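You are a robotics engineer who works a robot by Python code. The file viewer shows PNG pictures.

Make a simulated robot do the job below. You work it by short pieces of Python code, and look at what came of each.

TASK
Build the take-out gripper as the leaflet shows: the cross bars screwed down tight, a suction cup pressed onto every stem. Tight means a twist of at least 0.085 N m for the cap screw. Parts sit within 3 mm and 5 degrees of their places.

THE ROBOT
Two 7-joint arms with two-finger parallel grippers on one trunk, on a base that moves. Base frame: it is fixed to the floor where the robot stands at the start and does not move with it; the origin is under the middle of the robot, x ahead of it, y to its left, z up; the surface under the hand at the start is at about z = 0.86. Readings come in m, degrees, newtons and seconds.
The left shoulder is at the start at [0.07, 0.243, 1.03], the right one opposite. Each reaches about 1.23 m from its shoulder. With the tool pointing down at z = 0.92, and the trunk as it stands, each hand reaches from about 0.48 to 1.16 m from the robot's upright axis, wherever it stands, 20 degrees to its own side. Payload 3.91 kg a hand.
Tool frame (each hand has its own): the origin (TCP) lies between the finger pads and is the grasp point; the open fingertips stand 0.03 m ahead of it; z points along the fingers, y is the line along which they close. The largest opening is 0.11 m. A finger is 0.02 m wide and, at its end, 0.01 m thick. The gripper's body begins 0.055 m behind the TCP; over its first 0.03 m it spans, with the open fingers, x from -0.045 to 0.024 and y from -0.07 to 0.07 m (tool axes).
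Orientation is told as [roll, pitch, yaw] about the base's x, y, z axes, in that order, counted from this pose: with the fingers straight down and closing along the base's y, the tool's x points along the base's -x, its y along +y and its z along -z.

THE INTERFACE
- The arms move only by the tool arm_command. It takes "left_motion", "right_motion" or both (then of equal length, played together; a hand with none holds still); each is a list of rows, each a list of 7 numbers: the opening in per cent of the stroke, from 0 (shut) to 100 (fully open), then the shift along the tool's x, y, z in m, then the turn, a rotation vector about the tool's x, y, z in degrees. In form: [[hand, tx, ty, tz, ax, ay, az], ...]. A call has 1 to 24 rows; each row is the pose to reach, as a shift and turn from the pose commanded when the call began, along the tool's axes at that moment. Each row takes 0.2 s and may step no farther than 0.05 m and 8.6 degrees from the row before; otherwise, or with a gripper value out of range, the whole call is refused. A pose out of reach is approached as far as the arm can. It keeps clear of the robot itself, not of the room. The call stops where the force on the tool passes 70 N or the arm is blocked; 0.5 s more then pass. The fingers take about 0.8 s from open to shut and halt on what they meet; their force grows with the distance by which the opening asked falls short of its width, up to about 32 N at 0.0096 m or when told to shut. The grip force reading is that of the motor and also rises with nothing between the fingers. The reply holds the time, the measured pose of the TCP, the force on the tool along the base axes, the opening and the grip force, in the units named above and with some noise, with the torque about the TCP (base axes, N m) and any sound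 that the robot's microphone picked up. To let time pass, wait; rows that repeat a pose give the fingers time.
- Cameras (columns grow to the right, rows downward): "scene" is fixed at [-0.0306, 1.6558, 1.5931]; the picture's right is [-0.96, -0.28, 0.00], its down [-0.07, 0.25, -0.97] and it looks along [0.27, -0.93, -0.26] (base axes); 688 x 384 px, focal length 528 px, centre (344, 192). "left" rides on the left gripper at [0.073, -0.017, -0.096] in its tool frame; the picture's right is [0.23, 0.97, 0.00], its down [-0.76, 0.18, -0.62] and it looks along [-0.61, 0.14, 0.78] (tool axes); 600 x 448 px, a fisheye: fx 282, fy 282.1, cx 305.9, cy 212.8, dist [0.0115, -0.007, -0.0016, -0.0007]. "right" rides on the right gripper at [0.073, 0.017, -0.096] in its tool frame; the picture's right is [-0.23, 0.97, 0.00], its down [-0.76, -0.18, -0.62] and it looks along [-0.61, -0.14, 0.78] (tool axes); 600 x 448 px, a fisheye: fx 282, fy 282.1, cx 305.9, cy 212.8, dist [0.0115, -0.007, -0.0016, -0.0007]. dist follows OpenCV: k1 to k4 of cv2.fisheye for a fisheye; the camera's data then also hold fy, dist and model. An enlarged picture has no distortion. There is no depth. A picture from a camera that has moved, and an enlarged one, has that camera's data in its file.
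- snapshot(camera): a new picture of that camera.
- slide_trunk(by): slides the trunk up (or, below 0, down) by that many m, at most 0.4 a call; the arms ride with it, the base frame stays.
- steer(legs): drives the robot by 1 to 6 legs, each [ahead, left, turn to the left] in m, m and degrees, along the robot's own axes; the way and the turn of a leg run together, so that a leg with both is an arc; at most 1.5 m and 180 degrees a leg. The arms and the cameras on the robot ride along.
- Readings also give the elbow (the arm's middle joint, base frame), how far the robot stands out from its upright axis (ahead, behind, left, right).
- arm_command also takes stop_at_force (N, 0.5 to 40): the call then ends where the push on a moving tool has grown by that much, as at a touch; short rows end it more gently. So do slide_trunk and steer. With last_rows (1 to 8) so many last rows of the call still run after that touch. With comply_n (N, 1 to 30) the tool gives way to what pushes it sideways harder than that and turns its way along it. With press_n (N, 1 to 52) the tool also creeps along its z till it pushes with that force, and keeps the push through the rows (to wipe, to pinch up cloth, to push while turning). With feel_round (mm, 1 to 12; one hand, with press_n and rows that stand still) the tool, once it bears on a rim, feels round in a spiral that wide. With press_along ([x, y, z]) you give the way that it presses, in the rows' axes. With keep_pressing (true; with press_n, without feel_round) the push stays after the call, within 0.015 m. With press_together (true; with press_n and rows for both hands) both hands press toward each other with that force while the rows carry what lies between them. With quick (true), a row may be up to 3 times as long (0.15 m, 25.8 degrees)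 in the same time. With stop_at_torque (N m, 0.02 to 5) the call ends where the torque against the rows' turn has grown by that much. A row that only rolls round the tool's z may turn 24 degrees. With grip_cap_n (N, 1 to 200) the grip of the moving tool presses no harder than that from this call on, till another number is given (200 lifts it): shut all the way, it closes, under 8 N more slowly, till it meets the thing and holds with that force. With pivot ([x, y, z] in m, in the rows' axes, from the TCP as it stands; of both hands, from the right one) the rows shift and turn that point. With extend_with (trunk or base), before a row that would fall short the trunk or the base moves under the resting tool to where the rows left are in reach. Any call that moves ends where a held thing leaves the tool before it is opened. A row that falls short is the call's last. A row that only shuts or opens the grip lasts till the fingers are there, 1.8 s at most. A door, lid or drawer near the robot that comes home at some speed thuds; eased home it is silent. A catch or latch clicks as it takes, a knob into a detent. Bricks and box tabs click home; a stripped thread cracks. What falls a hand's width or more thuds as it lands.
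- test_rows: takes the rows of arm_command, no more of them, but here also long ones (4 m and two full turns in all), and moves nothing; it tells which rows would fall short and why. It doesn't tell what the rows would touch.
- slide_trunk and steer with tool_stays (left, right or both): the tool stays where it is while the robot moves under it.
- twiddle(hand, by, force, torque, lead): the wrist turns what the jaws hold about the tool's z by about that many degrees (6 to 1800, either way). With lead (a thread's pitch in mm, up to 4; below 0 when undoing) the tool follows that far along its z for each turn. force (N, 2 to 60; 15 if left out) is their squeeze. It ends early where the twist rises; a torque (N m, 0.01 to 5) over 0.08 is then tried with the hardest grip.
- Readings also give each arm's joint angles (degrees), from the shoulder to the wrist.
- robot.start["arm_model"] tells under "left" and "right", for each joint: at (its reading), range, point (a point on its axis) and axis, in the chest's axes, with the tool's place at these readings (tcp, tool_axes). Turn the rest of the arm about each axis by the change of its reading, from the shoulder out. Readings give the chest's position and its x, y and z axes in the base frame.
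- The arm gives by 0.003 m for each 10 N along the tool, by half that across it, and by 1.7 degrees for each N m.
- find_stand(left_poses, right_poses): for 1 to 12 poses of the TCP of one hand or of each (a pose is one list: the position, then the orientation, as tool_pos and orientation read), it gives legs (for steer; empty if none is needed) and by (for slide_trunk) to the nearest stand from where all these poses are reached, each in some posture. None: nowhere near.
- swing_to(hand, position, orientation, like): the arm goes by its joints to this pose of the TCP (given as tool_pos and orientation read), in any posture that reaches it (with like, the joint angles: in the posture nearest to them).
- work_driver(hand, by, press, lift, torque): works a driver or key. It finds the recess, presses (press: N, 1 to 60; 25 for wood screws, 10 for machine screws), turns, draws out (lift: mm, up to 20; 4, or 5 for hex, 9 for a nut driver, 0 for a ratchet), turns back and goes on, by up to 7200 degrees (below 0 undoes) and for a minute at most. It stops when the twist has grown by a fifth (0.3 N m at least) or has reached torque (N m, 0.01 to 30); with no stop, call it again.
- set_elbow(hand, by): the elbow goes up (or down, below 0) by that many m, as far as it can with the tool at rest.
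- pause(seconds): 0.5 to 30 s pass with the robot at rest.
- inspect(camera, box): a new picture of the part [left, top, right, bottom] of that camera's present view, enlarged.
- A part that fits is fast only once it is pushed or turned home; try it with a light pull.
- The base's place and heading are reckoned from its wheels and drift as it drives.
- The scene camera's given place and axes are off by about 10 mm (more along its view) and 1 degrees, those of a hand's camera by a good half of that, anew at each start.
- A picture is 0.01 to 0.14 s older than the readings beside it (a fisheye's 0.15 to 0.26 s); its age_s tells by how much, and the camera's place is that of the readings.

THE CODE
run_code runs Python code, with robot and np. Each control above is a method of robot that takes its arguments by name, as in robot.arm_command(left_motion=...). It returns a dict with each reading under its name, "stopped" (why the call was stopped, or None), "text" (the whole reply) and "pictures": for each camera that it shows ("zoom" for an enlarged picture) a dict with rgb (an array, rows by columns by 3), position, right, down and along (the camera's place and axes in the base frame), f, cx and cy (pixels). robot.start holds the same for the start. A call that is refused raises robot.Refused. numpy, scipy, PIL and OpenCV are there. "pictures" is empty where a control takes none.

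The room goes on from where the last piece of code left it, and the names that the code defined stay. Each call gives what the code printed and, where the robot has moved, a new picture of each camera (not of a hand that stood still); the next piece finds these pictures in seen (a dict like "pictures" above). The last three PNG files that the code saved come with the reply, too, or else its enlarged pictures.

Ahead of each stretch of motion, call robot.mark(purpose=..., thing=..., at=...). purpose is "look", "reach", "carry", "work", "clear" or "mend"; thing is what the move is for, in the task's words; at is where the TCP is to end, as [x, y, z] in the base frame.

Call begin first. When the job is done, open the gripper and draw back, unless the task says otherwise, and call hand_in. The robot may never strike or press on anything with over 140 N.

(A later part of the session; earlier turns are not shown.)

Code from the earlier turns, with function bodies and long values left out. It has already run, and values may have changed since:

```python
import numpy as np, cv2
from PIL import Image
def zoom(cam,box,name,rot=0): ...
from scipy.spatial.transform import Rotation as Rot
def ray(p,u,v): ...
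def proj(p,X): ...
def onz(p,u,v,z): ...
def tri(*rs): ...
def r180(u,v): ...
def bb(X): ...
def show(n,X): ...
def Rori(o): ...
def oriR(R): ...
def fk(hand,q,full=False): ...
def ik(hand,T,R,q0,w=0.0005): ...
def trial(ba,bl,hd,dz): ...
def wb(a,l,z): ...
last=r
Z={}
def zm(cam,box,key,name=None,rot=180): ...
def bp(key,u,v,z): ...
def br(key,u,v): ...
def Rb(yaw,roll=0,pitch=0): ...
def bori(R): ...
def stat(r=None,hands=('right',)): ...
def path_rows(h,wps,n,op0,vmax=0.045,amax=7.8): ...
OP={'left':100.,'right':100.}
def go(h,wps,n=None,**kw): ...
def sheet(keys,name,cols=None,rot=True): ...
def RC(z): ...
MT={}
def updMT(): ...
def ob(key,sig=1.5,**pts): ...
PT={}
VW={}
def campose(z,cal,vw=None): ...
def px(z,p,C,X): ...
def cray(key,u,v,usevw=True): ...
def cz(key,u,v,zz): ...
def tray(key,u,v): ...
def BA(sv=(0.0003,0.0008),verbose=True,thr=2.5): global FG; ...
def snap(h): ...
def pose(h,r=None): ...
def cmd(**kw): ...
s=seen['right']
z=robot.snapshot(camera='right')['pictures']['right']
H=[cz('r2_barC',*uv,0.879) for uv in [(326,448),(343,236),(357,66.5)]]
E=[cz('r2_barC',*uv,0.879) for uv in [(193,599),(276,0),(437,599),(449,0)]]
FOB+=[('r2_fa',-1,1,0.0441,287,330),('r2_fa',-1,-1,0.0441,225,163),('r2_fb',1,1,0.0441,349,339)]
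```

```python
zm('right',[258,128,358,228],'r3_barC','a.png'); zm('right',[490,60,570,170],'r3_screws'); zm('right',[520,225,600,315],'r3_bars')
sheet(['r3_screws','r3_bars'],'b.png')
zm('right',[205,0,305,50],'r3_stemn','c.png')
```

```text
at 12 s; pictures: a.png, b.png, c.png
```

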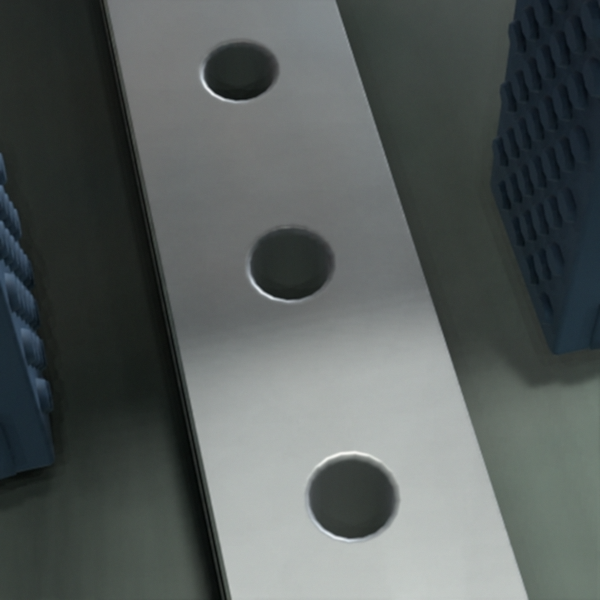

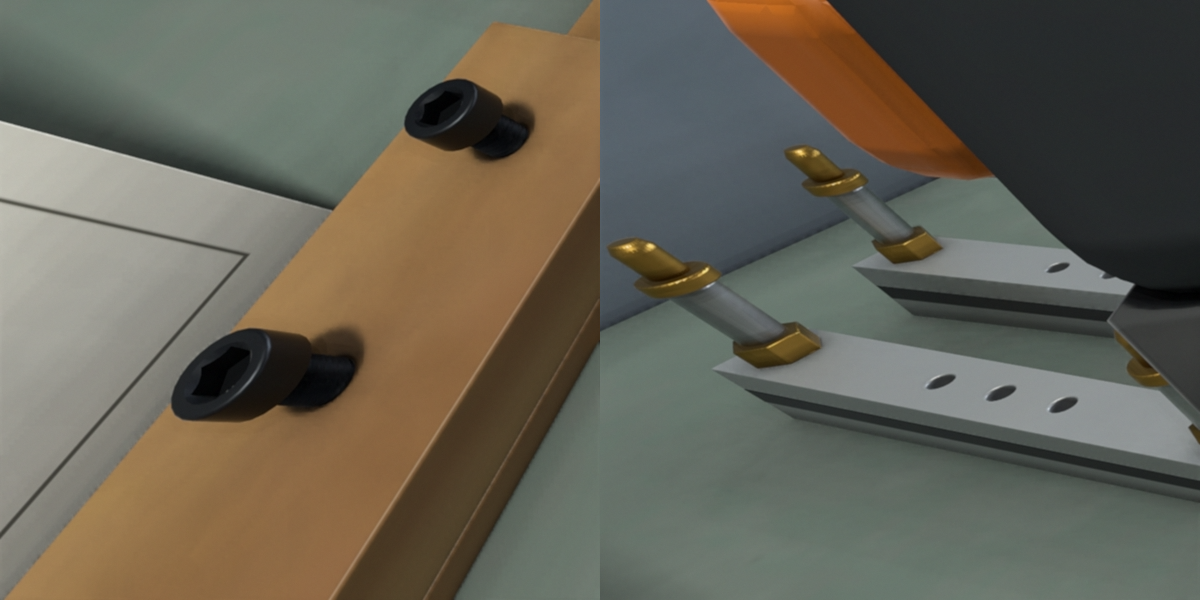

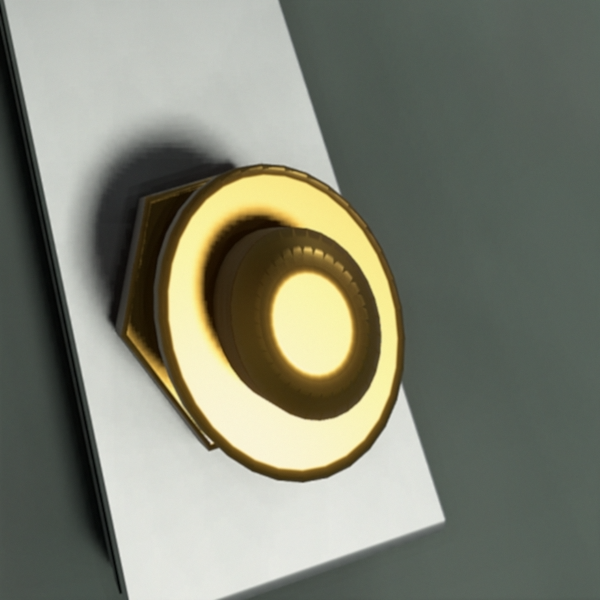

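```python
ob('r2_barC',D1=(326,448),D2=(343,236),D3=(357,66.5))
ob('r3_barC',D1=(352.5,496),D2=(291,263),D3=(239.5,70.5))
ob('r3_screws',2,s2=(220,374),s3=(438,108.5),w3=(496,23))
ob('r3_bars',2,A1=(341,381.5),A2=(401,393),A3=(463,404.5),B1=(458,267))
ob('r1_bars',2,tAf=(100,243),tBf=(196,145)); ob('r3_bars',2,tAf=(28,245),tBf=(198,151)); ob('l0_bars',2,tBf=(237,74))
updMT(); BA()
def tplane(key,u,v,zt):
    o,d=tray(key,u,v); return o+d*(zt-o[2])/d[2]
p,R=pose('right')
for n in ('D1','D2','D3'): print(n,R.T@(wb(*PT[n])-p))
```

```text
rms 0.47 FG [ 9.59    0.6113 29.961 ]
left dt(tool mm) [-5.64  3.4  10.47] dr [-0.18 -0.05  0.28] sd [0.27 0.73 1.  ] [0.18 0.09 0.08]
right dt(tool mm) [ 0.57 -3.07 -5.94] dr [0.84 0.31 0.48] sd [0.31 0.71 1.08] [0.13 0.1  0.1 ]
finger res [ 0.5 -0.8  0.4 -0.5 -0.1  0.8 -0.4  0.1 -0.7 -0.2 -0.6  0.   0.8  0.3  0.3 -0.9  0.4 -0.9 -0.3  0.8 -0.   0.8  0.2 -0.9  0.3  0.5 -0.1  0.4 -0.
 -0.   0.3  0.3  0.2  0.7]
l0 [ 0.04  0.35 -0.11] [ 0.04 -0.01 -0.03]
l1 [-0.02 -0.03  0.06] [-0.01  0.    0.01]
r0 [-0.01  0.04 -0.03] [-0.    0.    0.02]
r1 [ 0.23 -0.24  0.28] [-0.02 -0.03 -0.02]
r2 [ 0.06 -0.24  0.05] [-0.01  0.    0.  ]
r3 [-0.31  0.14 -0.24] [ 0.01  0.01 -0.02]
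A1 [ 0.9898 -0.6003  0.8808] [1.8 1.1 1.7]
A2 [ 0.968  -0.5995  0.8808] [1.6 1.1 1.7]
A3 [ 0.9466 -0.5987  0.8806] [1.5 1.1 1.7]
B1 [ 1.0108 -0.6582  0.8808] [1.8 1.4 1.8]
B2 [ 0.9891 -0.6591  0.8801] [1.7 1.3 1.7]
B3 [ 0.9667 -0.6596  0.8802] [1.6 1.3 1.7]
C1 [ 0.6661 -0.5998  0.8797] [0.4 0.6 1.6]
C2 [ 0.6745 -0.62    0.8799] [0.4 0.6 1.5]
C3 [ 0.683  -0.6404  0.8793] [0.4 0.6 1.5]
Ck1 [ 0.6287 -0.5377  0.8817] [0.5 0.5 1.9]
Ck2 [ 0.7209 -0.7034  0.8782] [0.5 0.7 1.5]
D1 [ 0.7244 -0.5572  0.8786] [0.4 0.5 1.4]
D2 [ 0.7335 -0.5774  0.8786] [0.4 0.5 1.4]
D3 [ 0.7426 -0.5975  0.8785] [0.5 0.6 1.5]
hL [ 0.6583 -0.0151  0.9275] [0.8 1.  1.3]
hM [ 0.6585 -0.1758  0.9265] [1.1 1.1 1.7]
hR [ 0.6596 -0.3319  0.9288] [1.2 1.5 1.8]
kh [ 0.8301 -0.5998  0.9159] [1.  0.6 1.4]
pk1 [0.6263 0.0148 0.9272] [0.8 1.  1.4]
pk2 [0.6903 0.0144 0.9277] [0.8 1.  1.4]
s1 [ 0.8303 -0.455   0.8968] [0.7 0.5 1.6]
s2 [ 0.8307 -0.4899  0.8966] [0.7 0.5 1.4]
s3 [ 0.8307 -0.5247  0.8968] [0.7 0.5 1.5]
tAf [ 1.0506 -0.6038  0.9142] [3.9 1.3 1.9]
tBf [ 1.067  -0.6563  0.9154] [2.3 1.4 1.7]
u2L [0.6578 0.2005 0.9025] [0.9 0.7 1.6]
u2R [0.658  0.1305 0.9016] [0.9 0.8 1.5]
u3L [0.728  0.2005 0.9021] [0.9 0.6 1.6]
w1 [ 0.8105 -0.4357  0.8821] [0.7 0.5 1.6]
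w2 [ 0.811  -0.5446  0.8812] [0.7 0.6 1.6]
w3 [ 0.85   -0.5443  0.8818] [0.8 0.6 1.5]
w4 [ 0.8497 -0.4353  0.8823] [0.8 0.5 1.6]
D1 [ 0.0228 -0.0007  0.0201]
D2 [ 0.0006 -0.0008  0.02  ]
D3 [-0.0215 -0.0008  0.0201]
at 12 s; pictures: none, as the robot has not moved
```

```python
robot.mark(purpose='reach',thing='cross bar',at=wb(0.7335,-0.5774,0.897).tolist())
r=cmd(right_motion=[[28,0.0003,-0.0005,0.0012,0,0,0],[15,0.0005,-0.0007,0.002,0,0,0],[0,0.0005,-0.0007,0.002,0,0,0],[0,0.0005,-0.0007,0.002,0,0,0]])
zm('right',[258,128,358,228],'r4_bar','a.png')
if 0.016<r['right_width']<0.024:
    robot.mark(purpose='carry',thing='cross bar',at=wb(0.658,-0.015,0.961).tolist())
    r=go('right',[((0.732,-0.575,0.935),Rb(-65.6),0),((0.695,-0.49,1.0),Rb(-57),0),((0.662,-0.27,1.015),Rb(-22),0),((0.658,-0.06,1.0),Rb(0),0)],n=18)
```

```text
right pos [ 0.7332 -0.5766  0.8977] ori [ -0.3   0.1 -65.4] F [-0.9 -0.4  3.4] T [ 0.04 -0.01  0.  ] w 0.0211 gf 31.5 q [121.1, 60.5, -121.0, 115.7, -78.1, 80.7, -64.0] elb [ 0.38 -0.94  1.17]
t 13.3 stopped: None
  > right joints allow a turn about the tool's z of: [240.0, -110.0]
right campose->tool [ 0.7333 -0.5773  0.8973] [ -0.35   0.02 -65.36]
rows 18
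right pos [ 0.6599 -0.0589  0.9989] ori [ 0.  -0.4 -0.1] F [ 0.7  0.7 -1.3] T [-0.   -0.02  0.02] w 0.0211 gf 32.1 q [116.9, 12.1, -100.3, 104.6, -66.1, 79.6, -91.2] elb [ 0.6  -0.56  1.27]
t 18.0 stopped: None
  > right joints allow a turn about the tool's z of: [270.0, -80.0]
right campose->tool [ 0.6607 -0.058   0.9986] [-0.08 -0.41 -0.16]
at 18 s; pictures: scene, right, a.png
```

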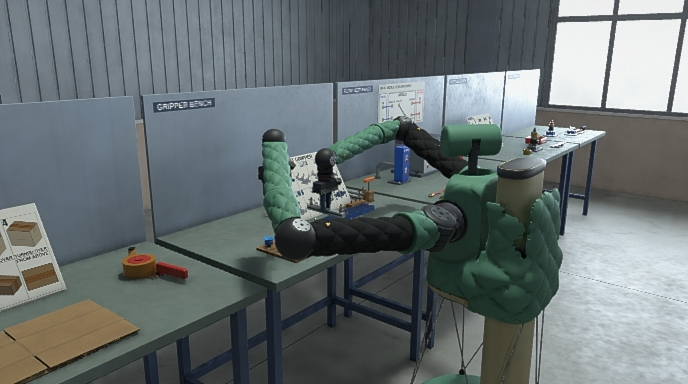

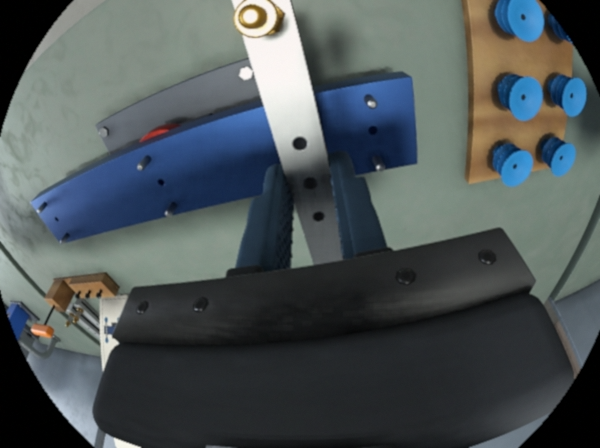

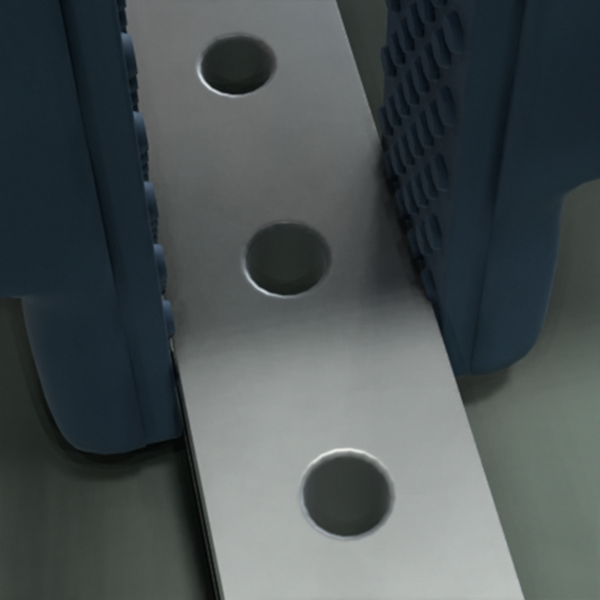

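```python
zm('right',[258,128,358,228],'r5_bar'); zm('right',[328,78,428,178],'r5_L'); zm('right',[115,135,205,225],'r5_M'); zm('right',[30,185,90,250],'r5_R')
zm('right',[485,65,595,190],'r5_cups'); zm('right',[50,270,120,330],'r5_screws')
zm('left',[65,100,135,170],'l1_pinsL')
sheet(['r5_bar','r5_L'],'a.png'); sheet(['r5_M','r5_R'],'b.png'); sheet(['r5_cups','l1_pinsL'],'c.png')
print(Z['l1_pinsL']['position'],Z['l1_plateL']['position'],Z['l1_pinsL']['along'],Z['l1_plateL']['along'])
```

```text
[0.6146 0.0093 1.2062] [0.615  0.0081 1.2065] [ 0.5693 -0.2591 -0.7802] [ 0.5691 -0.2595 -0.7803]
at 18 s; pictures: a.png, b.png, c.png
```

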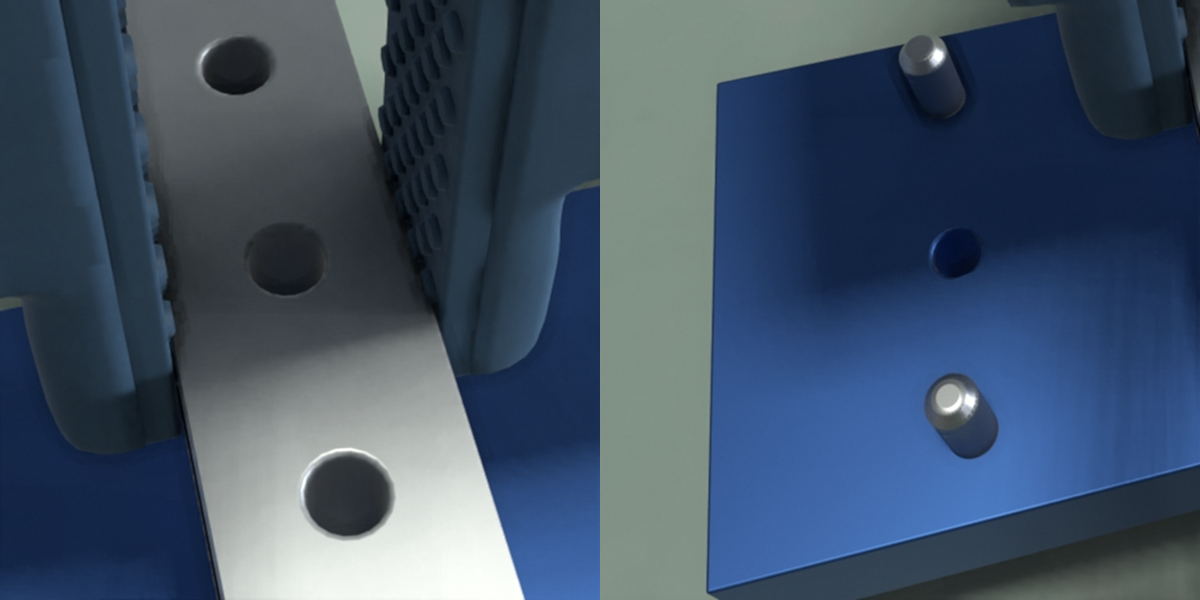

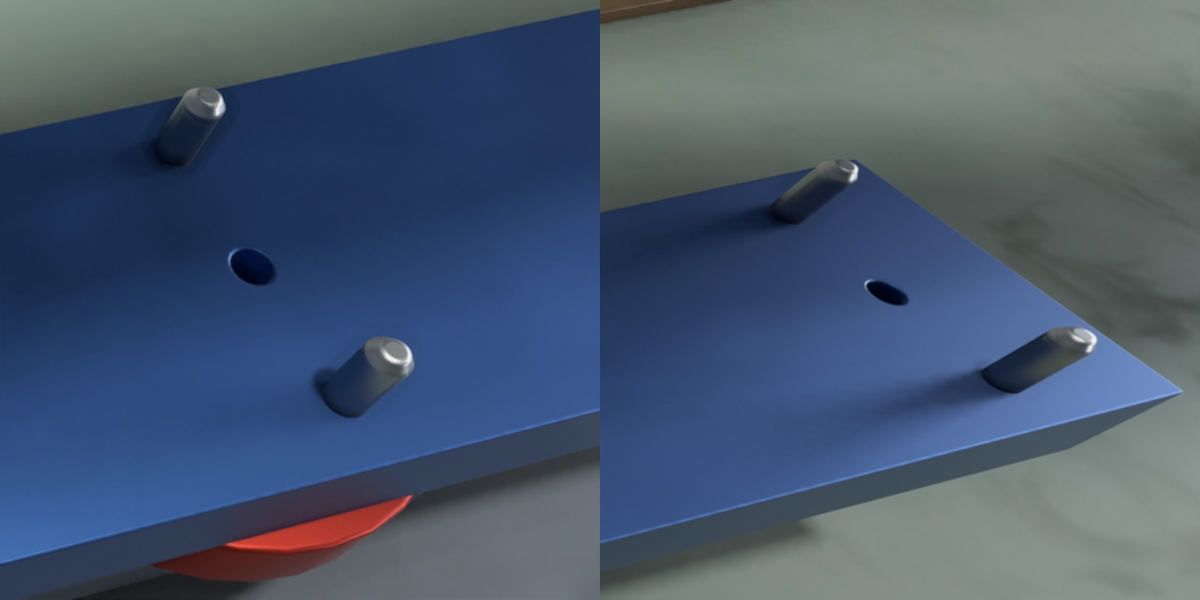

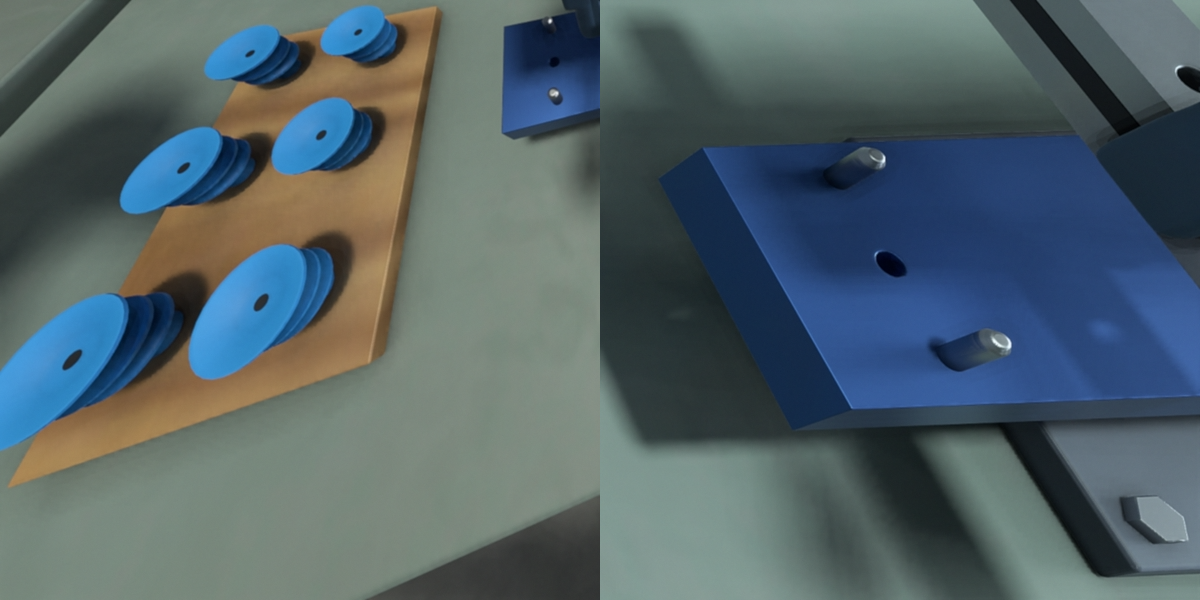

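```python
Z['l2_pinsL']=Z.pop('l1_pinsL')
ob('r5_L',pLn=(348,399),pLf=(321,49),hL=(355,252.5),pk1=(107,592),pk2=(118,83))
ob('r5_M',pMn=(394,354),pMf=(208,98),hM=(252.5,267))
ob('r5_R',pRn=(480,337),pRf=(245,168),hR=(286.5,292.5))
ob('r5_cups',u1R=(261,302),u1L=(72,360),u2R=(321,135),u2L=(183,168),u3R=(358,32),u3L=(250,54))
ob('l2_pinsL',pLn=(400,341),pLf=(276,157),hL=(291,264),pk1=(252,409),pk2=(105,148))
ob('l1_plateL',pLn=(320,281),pLf=(238,160))
ob('l1_plateM',pMn=(465,84),pMf=(413,36),pRf=(574,30))
ob('l0_plate',pLn=(168,351),pLf=(250,243),pMn=(395,469),pMf=(456,336))
ob('r0_plate',pRf=(47,147))
updMT(); BA()
```

```text
rms 0.59 FG [ 9.6225  0.6931 29.9441]
left dt(tool mm) [-4.83  3.48 10.58] dr [-0.52 -0.12  0.12] sd [0.21 0.69 0.99] [0.14 0.07 0.06]
right dt(tool mm) [ 1.04 -3.01 -6.11] dr [0.76 0.29 0.48] sd [0.25 0.69 1.04] [0.12 0.08 0.06]
finger res [ 0.3 -1.   0.1 -0.6 -0.2  0.6 -0.5 -0.1 -0.7 -0.4 -0.6 -0.2  0.6  0.2  0.3 -0.4  0.3 -0.3 -0.1  0.6  0.4  0.8  0.4 -0.4  0.4  0.5  0.2  0.5  0.
 -0.2  0.3  0.1 -0.1  0.6]
l0 [-0.01  1.25  0.02] [ 0.12  0.01 -0.1 ]
l1 [ 0.08  0.08 -0.06] [0.   0.   0.04]
l2 [ 0.36 -0.23  0.27] [-0.06 -0.03  0.04]
r0 [-0.05 -0.03 -0.06] [-0.02  0.01  0.01]
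r1 [ 0.42 -0.32  0.32] [-0.03 -0.05 -0.02]
r2 [ 0.03 -0.21  0.02] [-0.  0.  0.]
r3 [-0.2   0.2  -0.29] [ 0.02  0.01 -0.01]
r5 [-1.06 -0.09 -0.18] [ 0.01  0.03 -0.01]
A1 [ 0.9917 -0.6006  0.8802] [1.6 1.  1.6]
A2 [ 0.9697 -0.5998  0.8802] [1.5 1.  1.6]
A3 [ 0.9482 -0.599   0.8799] [1.4 1.  1.6]
B1 [ 1.0128 -0.6588  0.8803] [1.7 1.2 1.7]
B2 [ 0.9909 -0.6595  0.8796] [1.6 1.1 1.6]
B3 [ 0.9684 -0.66    0.8797] [1.4 1.1 1.6]
C1 [ 0.6663 -0.5998  0.8791] [0.4 0.5 1.5]
C2 [ 0.6747 -0.6202  0.8794] [0.4 0.5 1.5]
C3 [ 0.6832 -0.6405  0.8789] [0.4 0.6 1.4]
Ck1 [ 0.6288 -0.5375  0.8807] [0.4 0.5 1.7]
Ck2 [ 0.7212 -0.7037  0.878 ] [0.5 0.7 1.5]
D1 [ 0.7244 -0.5569  0.8785] [0.4 0.5 1.4]
D2 [ 0.7335 -0.5771  0.8786] [0.4 0.5 1.4]
D3 [ 0.7426 -0.5973  0.8785] [0.4 0.6 1.4]
hL [ 0.6598 -0.0153  0.9284] [0.5 0.4 1.2]
hM [ 0.6602 -0.1759  0.9279] [0.5 0.6 1.3]
hR [ 0.6599 -0.3333  0.9293] [0.6 1.  1.3]
kh [ 0.8308 -0.5997  0.9157] [0.9 0.6 1.4]
pLf [ 0.6818 -0.0156  0.942 ] [0.5 0.4 1.2]
pLn [ 0.6376 -0.0155  0.9418] [0.5 0.3 1.2]
pMf [ 0.6822 -0.176   0.9415] [0.6 0.6 1.3]
pMn [ 0.6381 -0.1764  0.941 ] [0.5 0.6 1.3]
pRf [ 0.6817 -0.3341  0.9422] [0.7 1.  1.3]
pk1 [0.6279 0.0145 0.928 ] [0.5 0.4 1.2]
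pk2 [0.6914 0.0143 0.9287] [0.5 0.4 1.2]
s1 [ 0.8313 -0.4544  0.896 ] [0.6 0.5 1.4]
s2 [ 0.8317 -0.4893  0.8958] [0.6 0.5 1.4]
s3 [ 0.8318 -0.5244  0.8959] [0.6 0.5 1.4]
tAf [ 1.0519 -0.6039  0.9141] [3.9 1.2 1.9]
tBf [ 1.0689 -0.6567  0.9152] [2.2 1.2 1.6]
u1L [0.589  0.1999 0.902 ] [0.6 0.5 1.4]
u1R [0.5892 0.13   0.9015] [0.6 0.5 1.4]
u2L [0.6589 0.2001 0.9022] [0.6 0.6 1.4]
u2R [0.6592 0.1301 0.9016] [0.6 0.5 1.4]
u3L [0.7293 0.2003 0.9022] [0.7 0.4 1.4]
u3R [0.7291 0.1299 0.9019] [0.9 1.6 1.9]
w1 [ 0.8115 -0.4351  0.8812] [0.6 0.5 1.5]
w2 [ 0.812  -0.5443  0.8802] [0.6 0.6 1.5]
w3 [ 0.8511 -0.5441  0.8808] [0.7 0.5 1.4]
w4 [ 0.8509 -0.4348  0.8815] [0.7 0.5 1.5]
at 18 s; pictures: none, as the robot has not moved
```

```python
def vtool(key):
    "tool pose for a view, in the map's frame"
    z=Z[key]; t,M=MT[z['cam']]; w=VW.get(key.split('_')[0],np.zeros(6))
    R=Rot.from_rotvec(w[3:]).as_matrix()@RC(z)@M.T; return z['position']+w[:3]-R@t,R
Hb=np.array([tplane('r5_bar',*uv,0.0187) for uv in [(347.5,493.5),(286,259),(235.5,65.5)]])
print(Hb,np.linalg.norm(np.diff(Hb,axis=0),axis=1)); d=Hb[0]-Hb[2]; ang=np.degrees(np.arctan2(d[1],d[0])); print('bar angle about tool z',ang)
for s in 'LM':
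    d=PT['p'+s+'f']-PT['p'+s+'n']; print(s,np.degrees(np.arctan2(d[1],d[0])))
print('plate dir',np.degrees(np.arctan2(*(PT['pk2']-PT['pk1'])[[1,0]])), PT['hL']-PT['hR'])
mid=(Hb[0]+Hb[2])/2
pin=(PT['pLn']+PT['pLf'])/2
off=bb(VW['r5'][:3]); print('view offset',off)
Rt=Rb(0.0+ang)
tgt=bb(wb(pin[0],pin[1],0.942+0.003+0.016)-Rt@mid)-off
print(tgt)
r=go('right',[((tgt[0],tgt[1]-0.008,0.995),Rt,0),(tgt,Rt,0)],n=6)
```

```text
[[ 0.023  -0.      0.0187]
 [ 0.0009 -0.0001  0.0187]
 [-0.0212 -0.0002  0.0187]] [0.0222 0.0221]
bar angle about tool z 0.1933167277485028
L -0.12274342836190906
M 0.4639213399703305
plate dir -0.14636405146299722 [-0.0001  0.318  -0.0008]
view offset [-0.0009 -0.0005 -0.0002]
[ 0.6615 -0.0149  0.9799]
rows 6
right pos [ 0.661  -0.0169  0.9816] ori [0.4 0.1 0.4] F [-1.5  0.2 -0.2] T [-0.03  0.01  0.02] w 0.0211 gf 32.0 q [115.7, 7.6, -100.9, 101.1, -66.3, 78.2, -91.2] elb [ 0.61 -0.51  1.26]
t 19.8 stopped: None
  > right joints allow a turn about the tool's z of: [250.0, -80.0]
right campose->tool [ 0.6607 -0.0158  0.9811] [0.19 0.11 0.31]
at 20 s; pictures: scene, right
```

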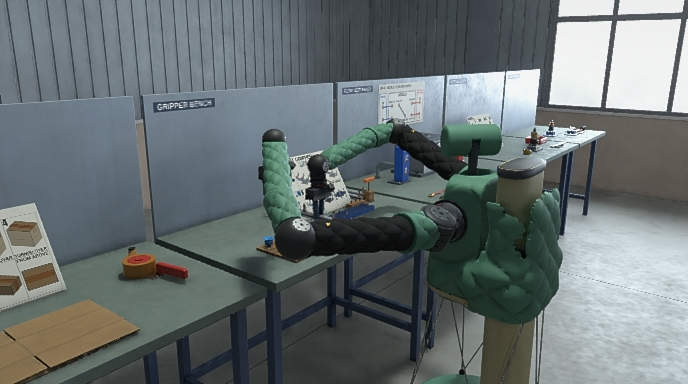

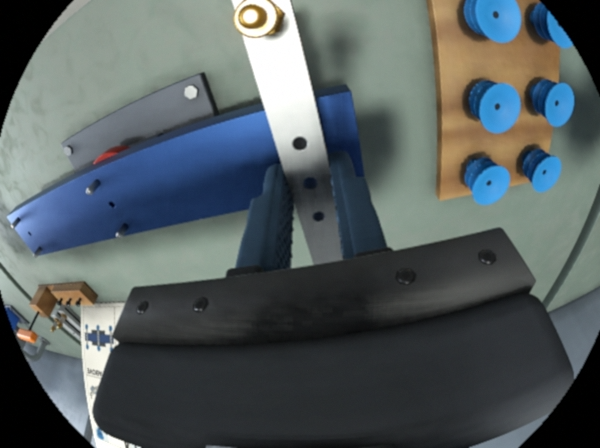

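```python
zm('right',[290,70,390,170],'r6_L'); zm('right',[70,160,150,245],'r6_M'); zm('right',[455,70,575,205],'r6_cups'); zm('left',[65,100,135,170],'l3_pinsL')
sheet(['r6_L','r6_M'],'a.png'); sheet(['r6_cups','l3_pinsL'],'b.png')
```

```text
at 20 s; pictures: a.png, b.png
```

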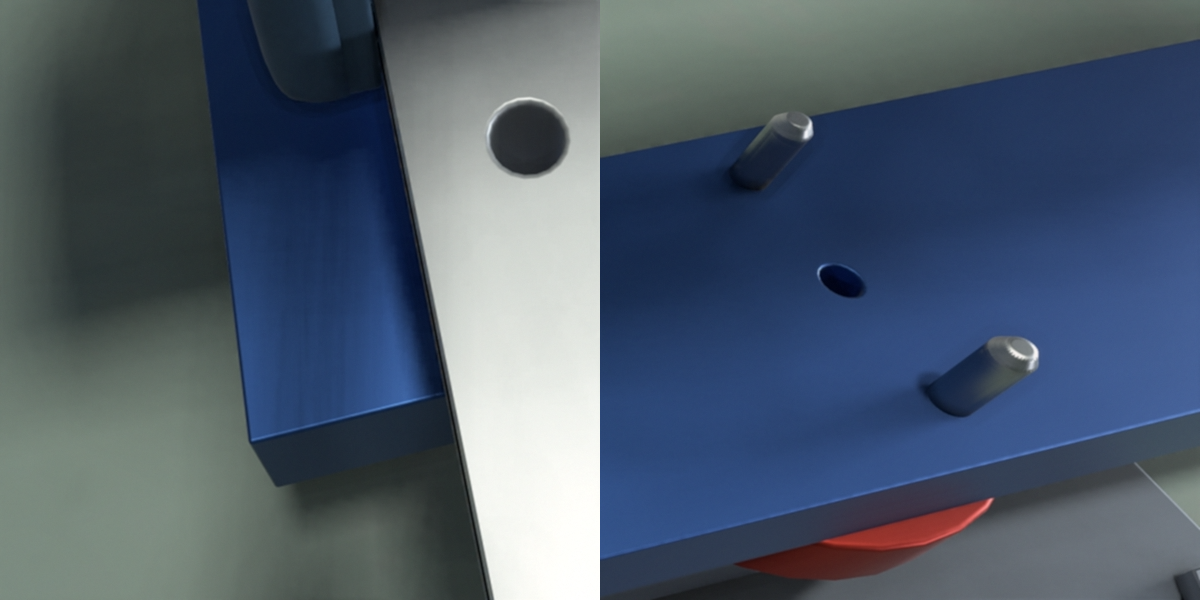

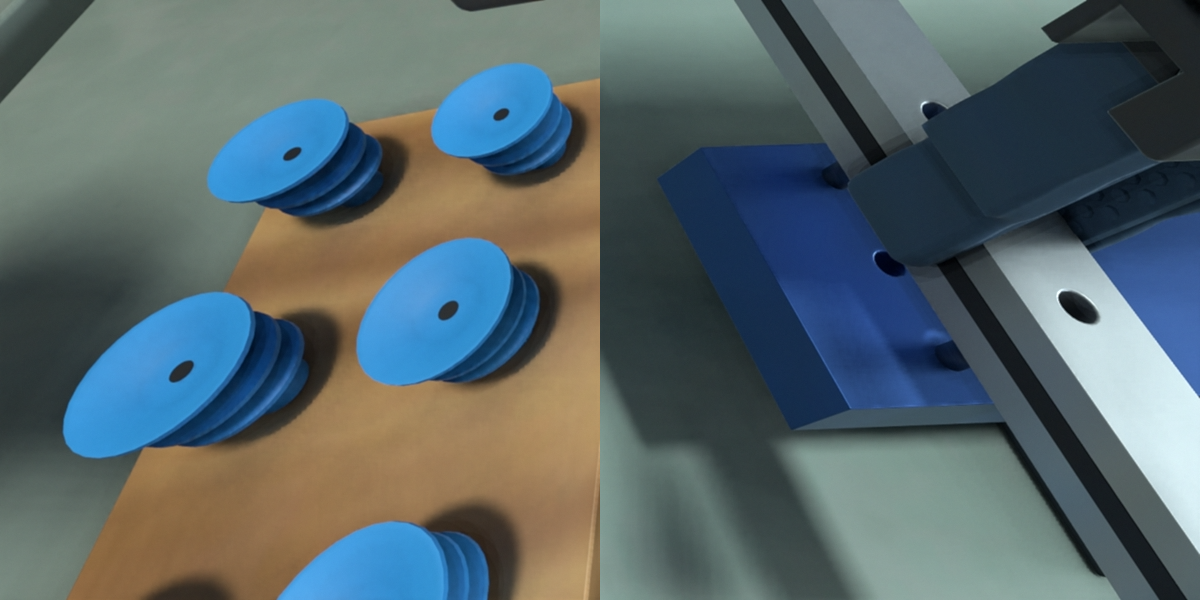

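```python
ob('r6_L',pk1=(250,441),X6=(527.5,137.5))
ob('r6_M',pMn=(421,348),pMf=(198,121),hM=(241.5,280.5))
ob('r6_cups',u2R=(448,310),u2L=(181,371),u3R=(501,114.5),u3L=(292,153.5))
ob('l3_pinsL',pk1=(251,409),pk2=(104,148),X6=(479,306.5))
updMT(); BA(sv=(0.0006,0.001),verbose=False)
p,R=vtool('r6_L'); print(bb(p),bori(R), VW['r6'])
print('holes',[bb(p+R@h) for h in Hb]); print(PT['X6'],PT['pLn'],PT['hL'],PT['pLf'])
```

```text
rms 0.49 FG [ 9.6258  0.6971 29.9291]
left dt(tool mm) [-5.05  3.65 10.37] dr [-0.38 -0.16  0.04] sd [0.22 0.71 0.99] [0.15 0.07 0.07]
right dt(tool mm) [ 1.25 -3.1  -6.05] dr [0.67 0.34 0.41] sd [0.27 0.71 1.06] [0.14 0.09 0.06]
[ 0.6611 -0.0166  0.9806] [0.2213 0.1026 0.3237] [ 0.     -0.0008 -0.0005  0.0001 -0.0002  0.0001]
holes [array([ 0.638 , -0.0166,  0.962 ]), array([ 0.6602, -0.0166,  0.9619]), array([ 0.6822, -0.0165,  0.9619])]
[ 0.6381 -0.0167  0.9616] [ 0.637  -0.0156  0.9421] [ 0.6592 -0.0154  0.9287] [ 0.6812 -0.0156  0.9423]
at 20 s; pictures: none, as the robot has not moved
```

```python
rows=[[0,0.001,0.001,z,0,0,0] for z in (0.0015,0.004,0.007,0.011,0.015,0.018,0.020)]
r=cmd(right_motion=rows,stop_at_force=8)
zm('left',[65,100,135,170],'l4_pinsL'); zm('right',[258,128,358,228],'r7_bar'); sheet(['l4_pinsL','r7_bar'],'a.png')
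```

```text
right pos [ 0.6588 -0.0146  0.9681] ori [0.  0.3 0.4] F [ 2.3  0.6 -1.2] T [ 0.02 -0.09 -0.01] w 0.0211 gf 31.6 q [115.0, 7.3, -101.3, 101.4, -67.1, 77.9, -90.6] elb [ 0.62 -0.51  1.25]
t 21.7 stopped: stopped in row 7 (right hand): the force on the tool changed by as much as was asked; the commanded pose now lies on the row's line, as far along as the tool got
  > right joints allow a turn about the tool's z of: [250.0, -80.0]
  > stopped in row 7 (right hand): the force on the tool changed by as much as was asked; the commanded pose now lies on the row's line, as far along as the tool got
right campose->tool [ 0.6592 -0.0143  0.968 ] [0.02 0.12 0.41]
at 22 s; pictures: scene, right, a.png
```

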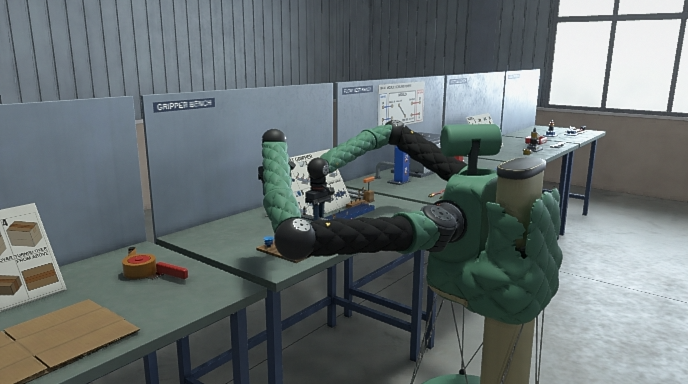

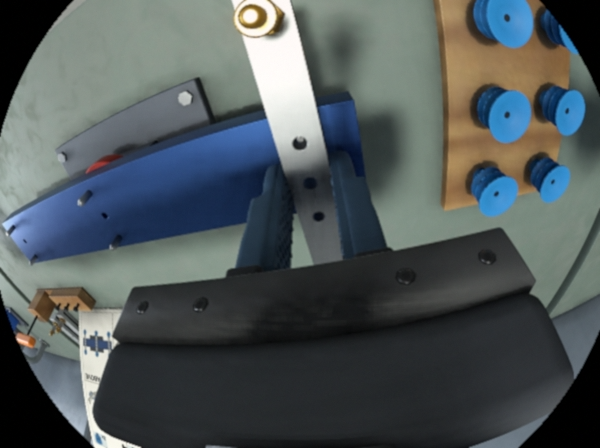

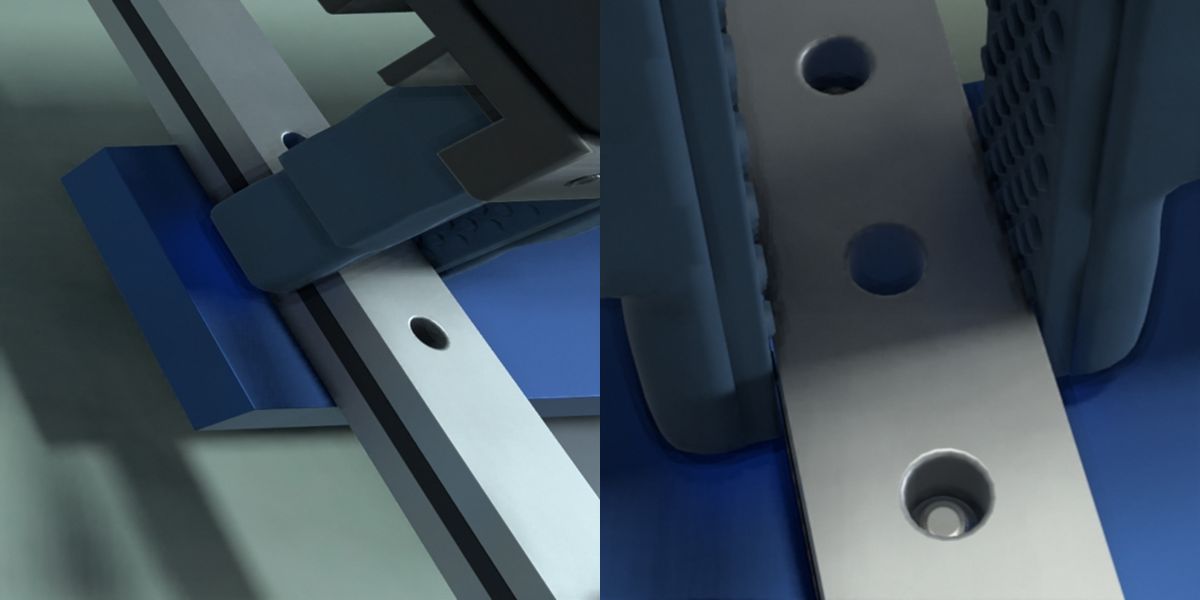

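```python
ob('l4_pinsL',pk1=(254,409),pk2=(106,147))
def onl(key,u,v,l):
    o,d=cray(key,u,v); o=bb(o); d=bb(d); return o+d*(l-o[1])/d[1]
def ona(key,u,v,a):
    o,d=cray(key,u,v); o=bb(o); d=bb(d); return o+d*(a-o[0])/d[0]
zm('left',[75,95,115,135],'l4_b','a.png')
print(cz('l4_pinsL',254,409,0.9287),PT['pk1'])
print(onl('l4_pinsL',430,333,-0.0155))
for uv in [(342,272),(555,598),(330,392),(455,598)]: print(onl('l4_pinsL',*uv,-0.0047))
o,d=tray('r7_bar',344,521); print('pin tip in tool',o+d*(0.023-o[0])/d[0])
print(cz('r3_bars',113,371,0.8796),ona('r3_bars',113,371,1.0637),cz('r3_bars',196,418,0.8636),cz('r3_bars',196,418,0.8606))
```

```text
[0.6267 0.0147 0.9287] [0.6273 0.0144 0.9283]
[ 0.6363 -0.0155  0.9488]
[ 0.6497 -0.0047  0.9493]
[ 0.588  -0.0047  0.9484]
[ 0.6297 -0.0047  0.9288]
[ 0.5902 -0.0047  0.9283]
pin tip in tool [0.023  0.0002 0.024 ]
[ 1.066  -0.5924  0.8796] [ 1.0637 -0.5918  0.8804] [ 1.0577 -0.5908  0.8636] [ 1.0652 -0.5927  0.8606]
at 22 s; pictures: a.png
```

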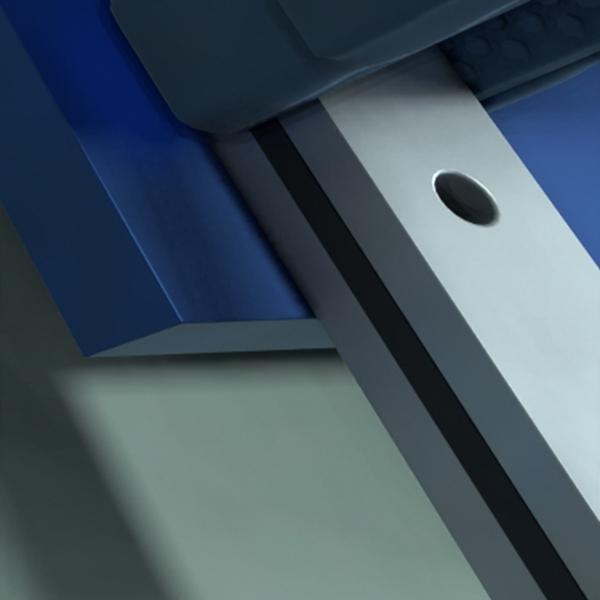

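```python
robot.mark(purpose='clear',thing='cross bar',at=wb(0.659,-0.02,1.0).tolist())
r=cmd(right_motion=[[36,0,0,0,0,0,0]])
robot.mark(purpose='reach',thing='cross bar',at=wb(0.9697,-0.5998,0.895).tolist())
wps=[((0.660,-0.02,1.0),Rb(0),38),((0.68,-0.16,1.045),Rb(0),38),((0.80,-0.53,1.07),Rb(-1),38),((0.93,-0.597,1.04),Rb(-2),38),((0.9697,-0.5998,0.965),Rb(-2.1),38)]
rows=path_rows('right',wps,None,OP['right']); print(len(rows)); print(robot.test_rows(right_motion=rows.tolist())['text'])
if len(rows)<=24: r=cmd(right_motion=rows)
```

```text
right pos [ 0.6596 -0.0138  0.9667] ori [-0.1  0.3  0.4] F [-0.1 -0.5 -0.2] T [ 0.01 -0.03  0.01] w 0.0395 gf 0.1 q [114.9, 7.2, -101.3, 101.3, -67.1, 77.9, -90.6] elb [ 0.61 -0.51  1.25]
t 22.9 stopped: None
  > right joints allow a turn about the tool's z of: [250.0, -80.0]
right campose->tool [ 0.6591 -0.0133  0.9667] [-0.08  0.17  0.37]
22
every row is in reach
right pos [ 0.9669 -0.6024  0.9647] ori [ 0.2  0.2 -2.4] F [ 1.3 -0.2 -0.4] T [-0.01 -0.    0.01] w 0.0416 gf 0.0 q [109.2, 44.7, -107.0, 77.8, -76.2, 89.4, -145.9] elb [ 0.51 -0.83  1.16]
t 27.8 stopped: None
  > right joints allow a turn about the tool's z of: [330.0, -20.0]
right campose->tool [ 0.9672 -0.6026  0.9647] [ 0.07  0.18 -2.5 ]
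at 28 s; pictures: scene, right
```

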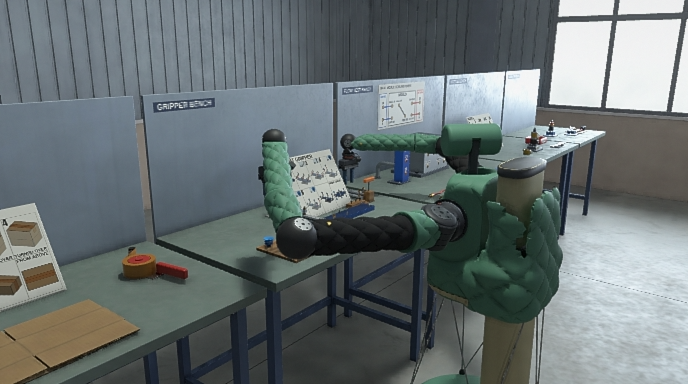

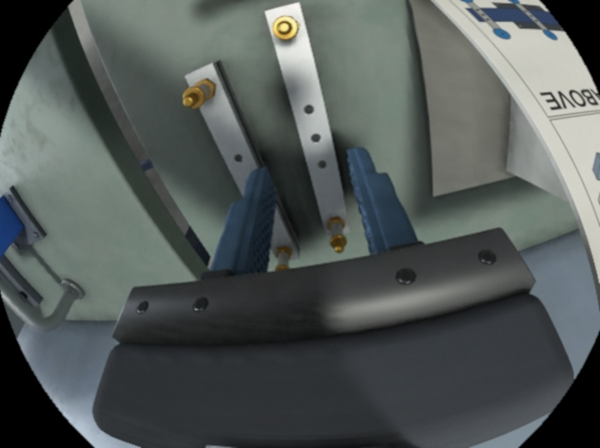

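```python
zm('right',[265,88,365,188],'r8_A'); zm('right',[235,0,335,70],'r8_An'); zm('right',[170,55,280,180],'r8_B'); zm('right',[285,175,385,275],'r8_Af')
sheet(['r8_A','r8_An'],'a.png'); sheet(['r8_B','r8_Af'],'b.png')
zm('left',[20,60,170,210],'l5_barL','c.png')
```

```text
at 28 s; pictures: a.png, b.png, c.png
```

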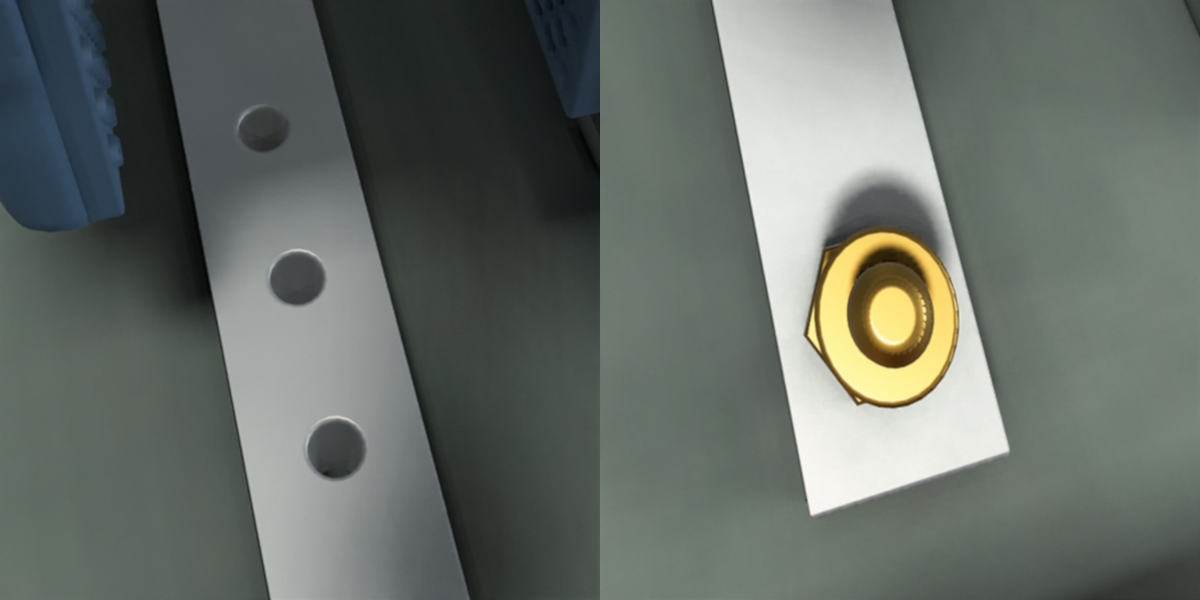

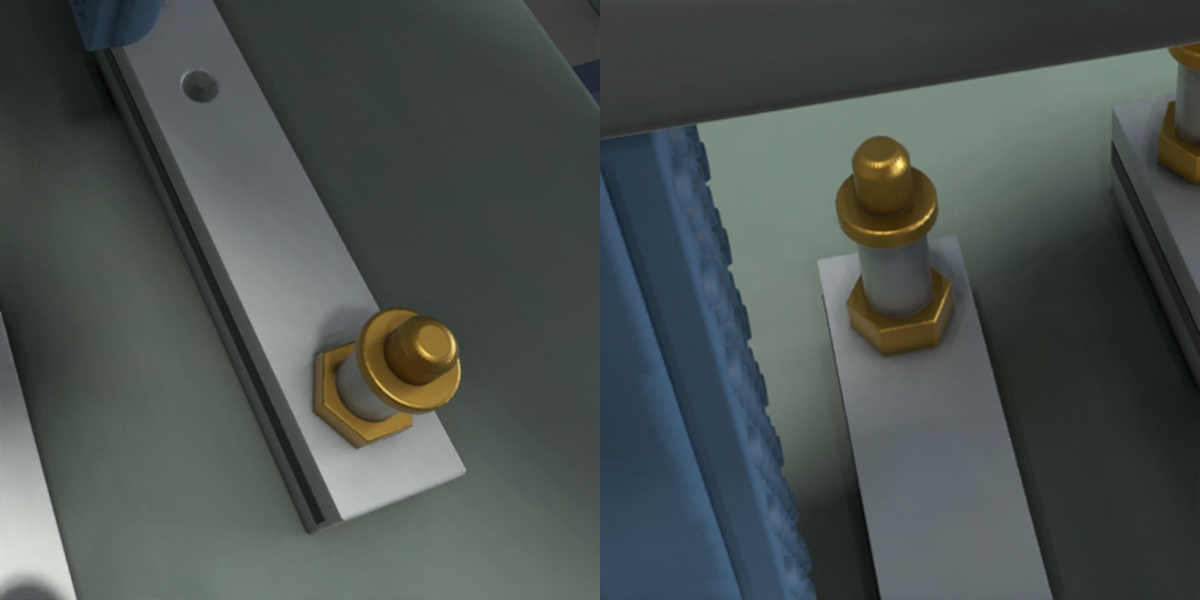

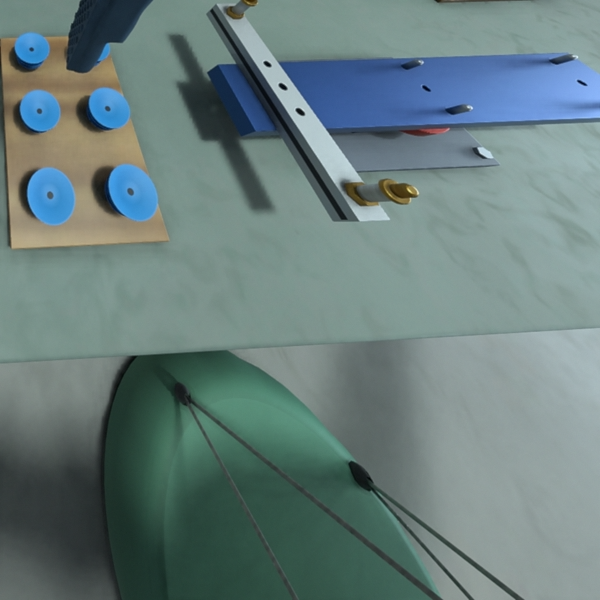

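```python
HA=np.array([cz('r8_A',*uv,0.879) for uv in [(336,447.5),(297.5,277),(263.5,128)]]); print(HA,np.linalg.norm(np.diff(HA,axis=0),axis=1))
K=np.array([cz('r8_An',211,516,0.879),cz('r8_An',410,453,0.879),cz('r8_Af',217,261,0.879),cz('r8_Af',358,236,0.879)]); d=K[2]+K[3]-K[0]-K[1]; yawA=np.degrees(np.arctan2(d[1],d[0])); print(K.mean(0),yawA)
print('B3',cz('r8_B',199.5,86,0.879),cz('r8_B',341,520,0.879),cz('r8_B',466,471,0.879),cz('r8_Af',513,106,0.879))
c=HA.mean(0)
r=go('right',[((c[0],c[1],0.93),Rb(yawA),38),((c[0],c[1],0.8955),Rb(yawA),38)],n=6)
```

```text
[[ 0.9493 -0.5973  0.879 ]
 [ 0.9712 -0.5982  0.879 ]
 [ 0.9931 -0.5991  0.879 ]] [0.0219 0.0219]
[ 0.9712 -0.5982  0.879 ] -2.2907554396385685
B3 [ 0.9699 -0.6579  0.879 ] [ 0.8973 -0.6484  0.879 ] [ 0.8979 -0.6704  0.879 ] [ 1.0861 -0.6445  0.879 ]
rows 6
right pos [ 0.9723 -0.5977  0.8933] ori [ 0.4 -0.1 -2. ] F [ 0.3  0.  -0.7] T [-0.01  0.01 -0.03] w 0.0416 gf 0.0 q [105.4, 44.7, -108.4, 78.6, -77.8, 84.3, -145.9] elb [ 0.52 -0.84  1.13]
t 29.5 stopped: None
  > right joints allow a turn about the tool's z of: [320.0, -20.0]
right campose->tool [ 0.9715 -0.5978  0.8942] [ 0.31 -0.1  -2.02]
at 30 s; pictures: scene, right
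```

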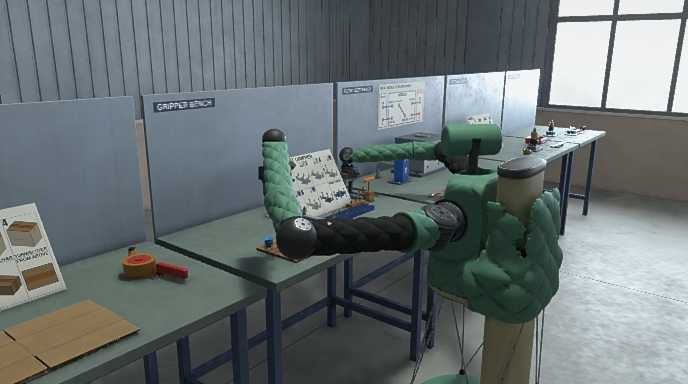

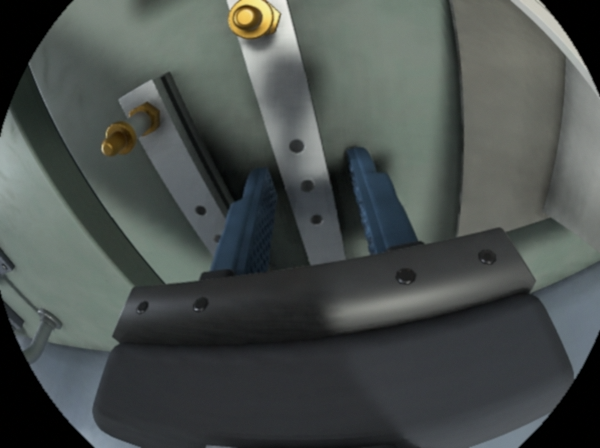

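```python
zm('right',[150,170,250,270],'r9_B')
r=cmd(right_motion=[[26,0,-0.0006,0,0,0,0],[12,0,-0.0008,0,0,0,0],[0,0,-0.0008,0,0,0,0],[0,0,-0.0008,0,0,0,0]])
zgrip=bb(pose('right')[0])[2]
zm('right',[258,128,358,228],'r10_bar')
if 0.016<r['right_width']<0.024:
    robot.mark(purpose='carry',thing='cross bar',at=wb(0.66,-0.176,0.964).tolist())
    wps=[((0.969,-0.599,1.01),Rb(-2),0),((0.925,-0.598,1.06),Rb(-2),0),((0.80,-0.55,1.062),Rb(-1.5),0),((0.68,-0.35,1.035),Rb(0),0),((0.66,-0.22,1.0),Rb(0),0)]
    r=go('right',wps)
    zm('right',[258,128,358,228],'r11_bar'); zm('right',[328,78,428,178],'r11_M'); zm('right',[115,135,205,225],'r11_R'); zm('right',[460,85,540,175],'r11_L')
    sheet(['r11_bar','r11_M'],'a.png'); sheet(['r11_R','r11_L'],'b.png')
```

```text
right pos [ 0.9723 -0.5982  0.8934] ori [ 0.3 -0.1 -1.9] F [-0.3 -0.2  0.9] T [-0.   -0.08  0.05] w 0.0215 gf 31.6 q [105.4, 44.7, -108.4, 78.5, -77.9, 84.4, -145.9] elb [ 0.52 -0.84  1.13]
t 30.9 stopped: None
  > right joints allow a turn about the tool's z of: [320.0, -20.0]
right campose->tool [ 0.9715 -0.5983  0.8943] [ 0.15 -0.04 -1.99]
rows 18
right pos [ 0.6597 -0.2204  0.9999] ori [-0.5  0.  -0.1] F [-0.6  0.7 -1.3] T [-0.01 -0.01 -0.01] w 0.0215 gf 31.9 q [117.6, 29.2, -101.6, 116.2, -67.8, 82.1, -96.4] elb [ 0.56 -0.71  1.25]
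t 35.0 stopped: None
  > right joints allow a turn about the tool's z of: [300.0, -80.0]
right campose->tool [ 0.6601 -0.2192  1.0003] [-0.4  -0.07 -0.08]
at 35 s; pictures: scene, right, a.png, b.png
```

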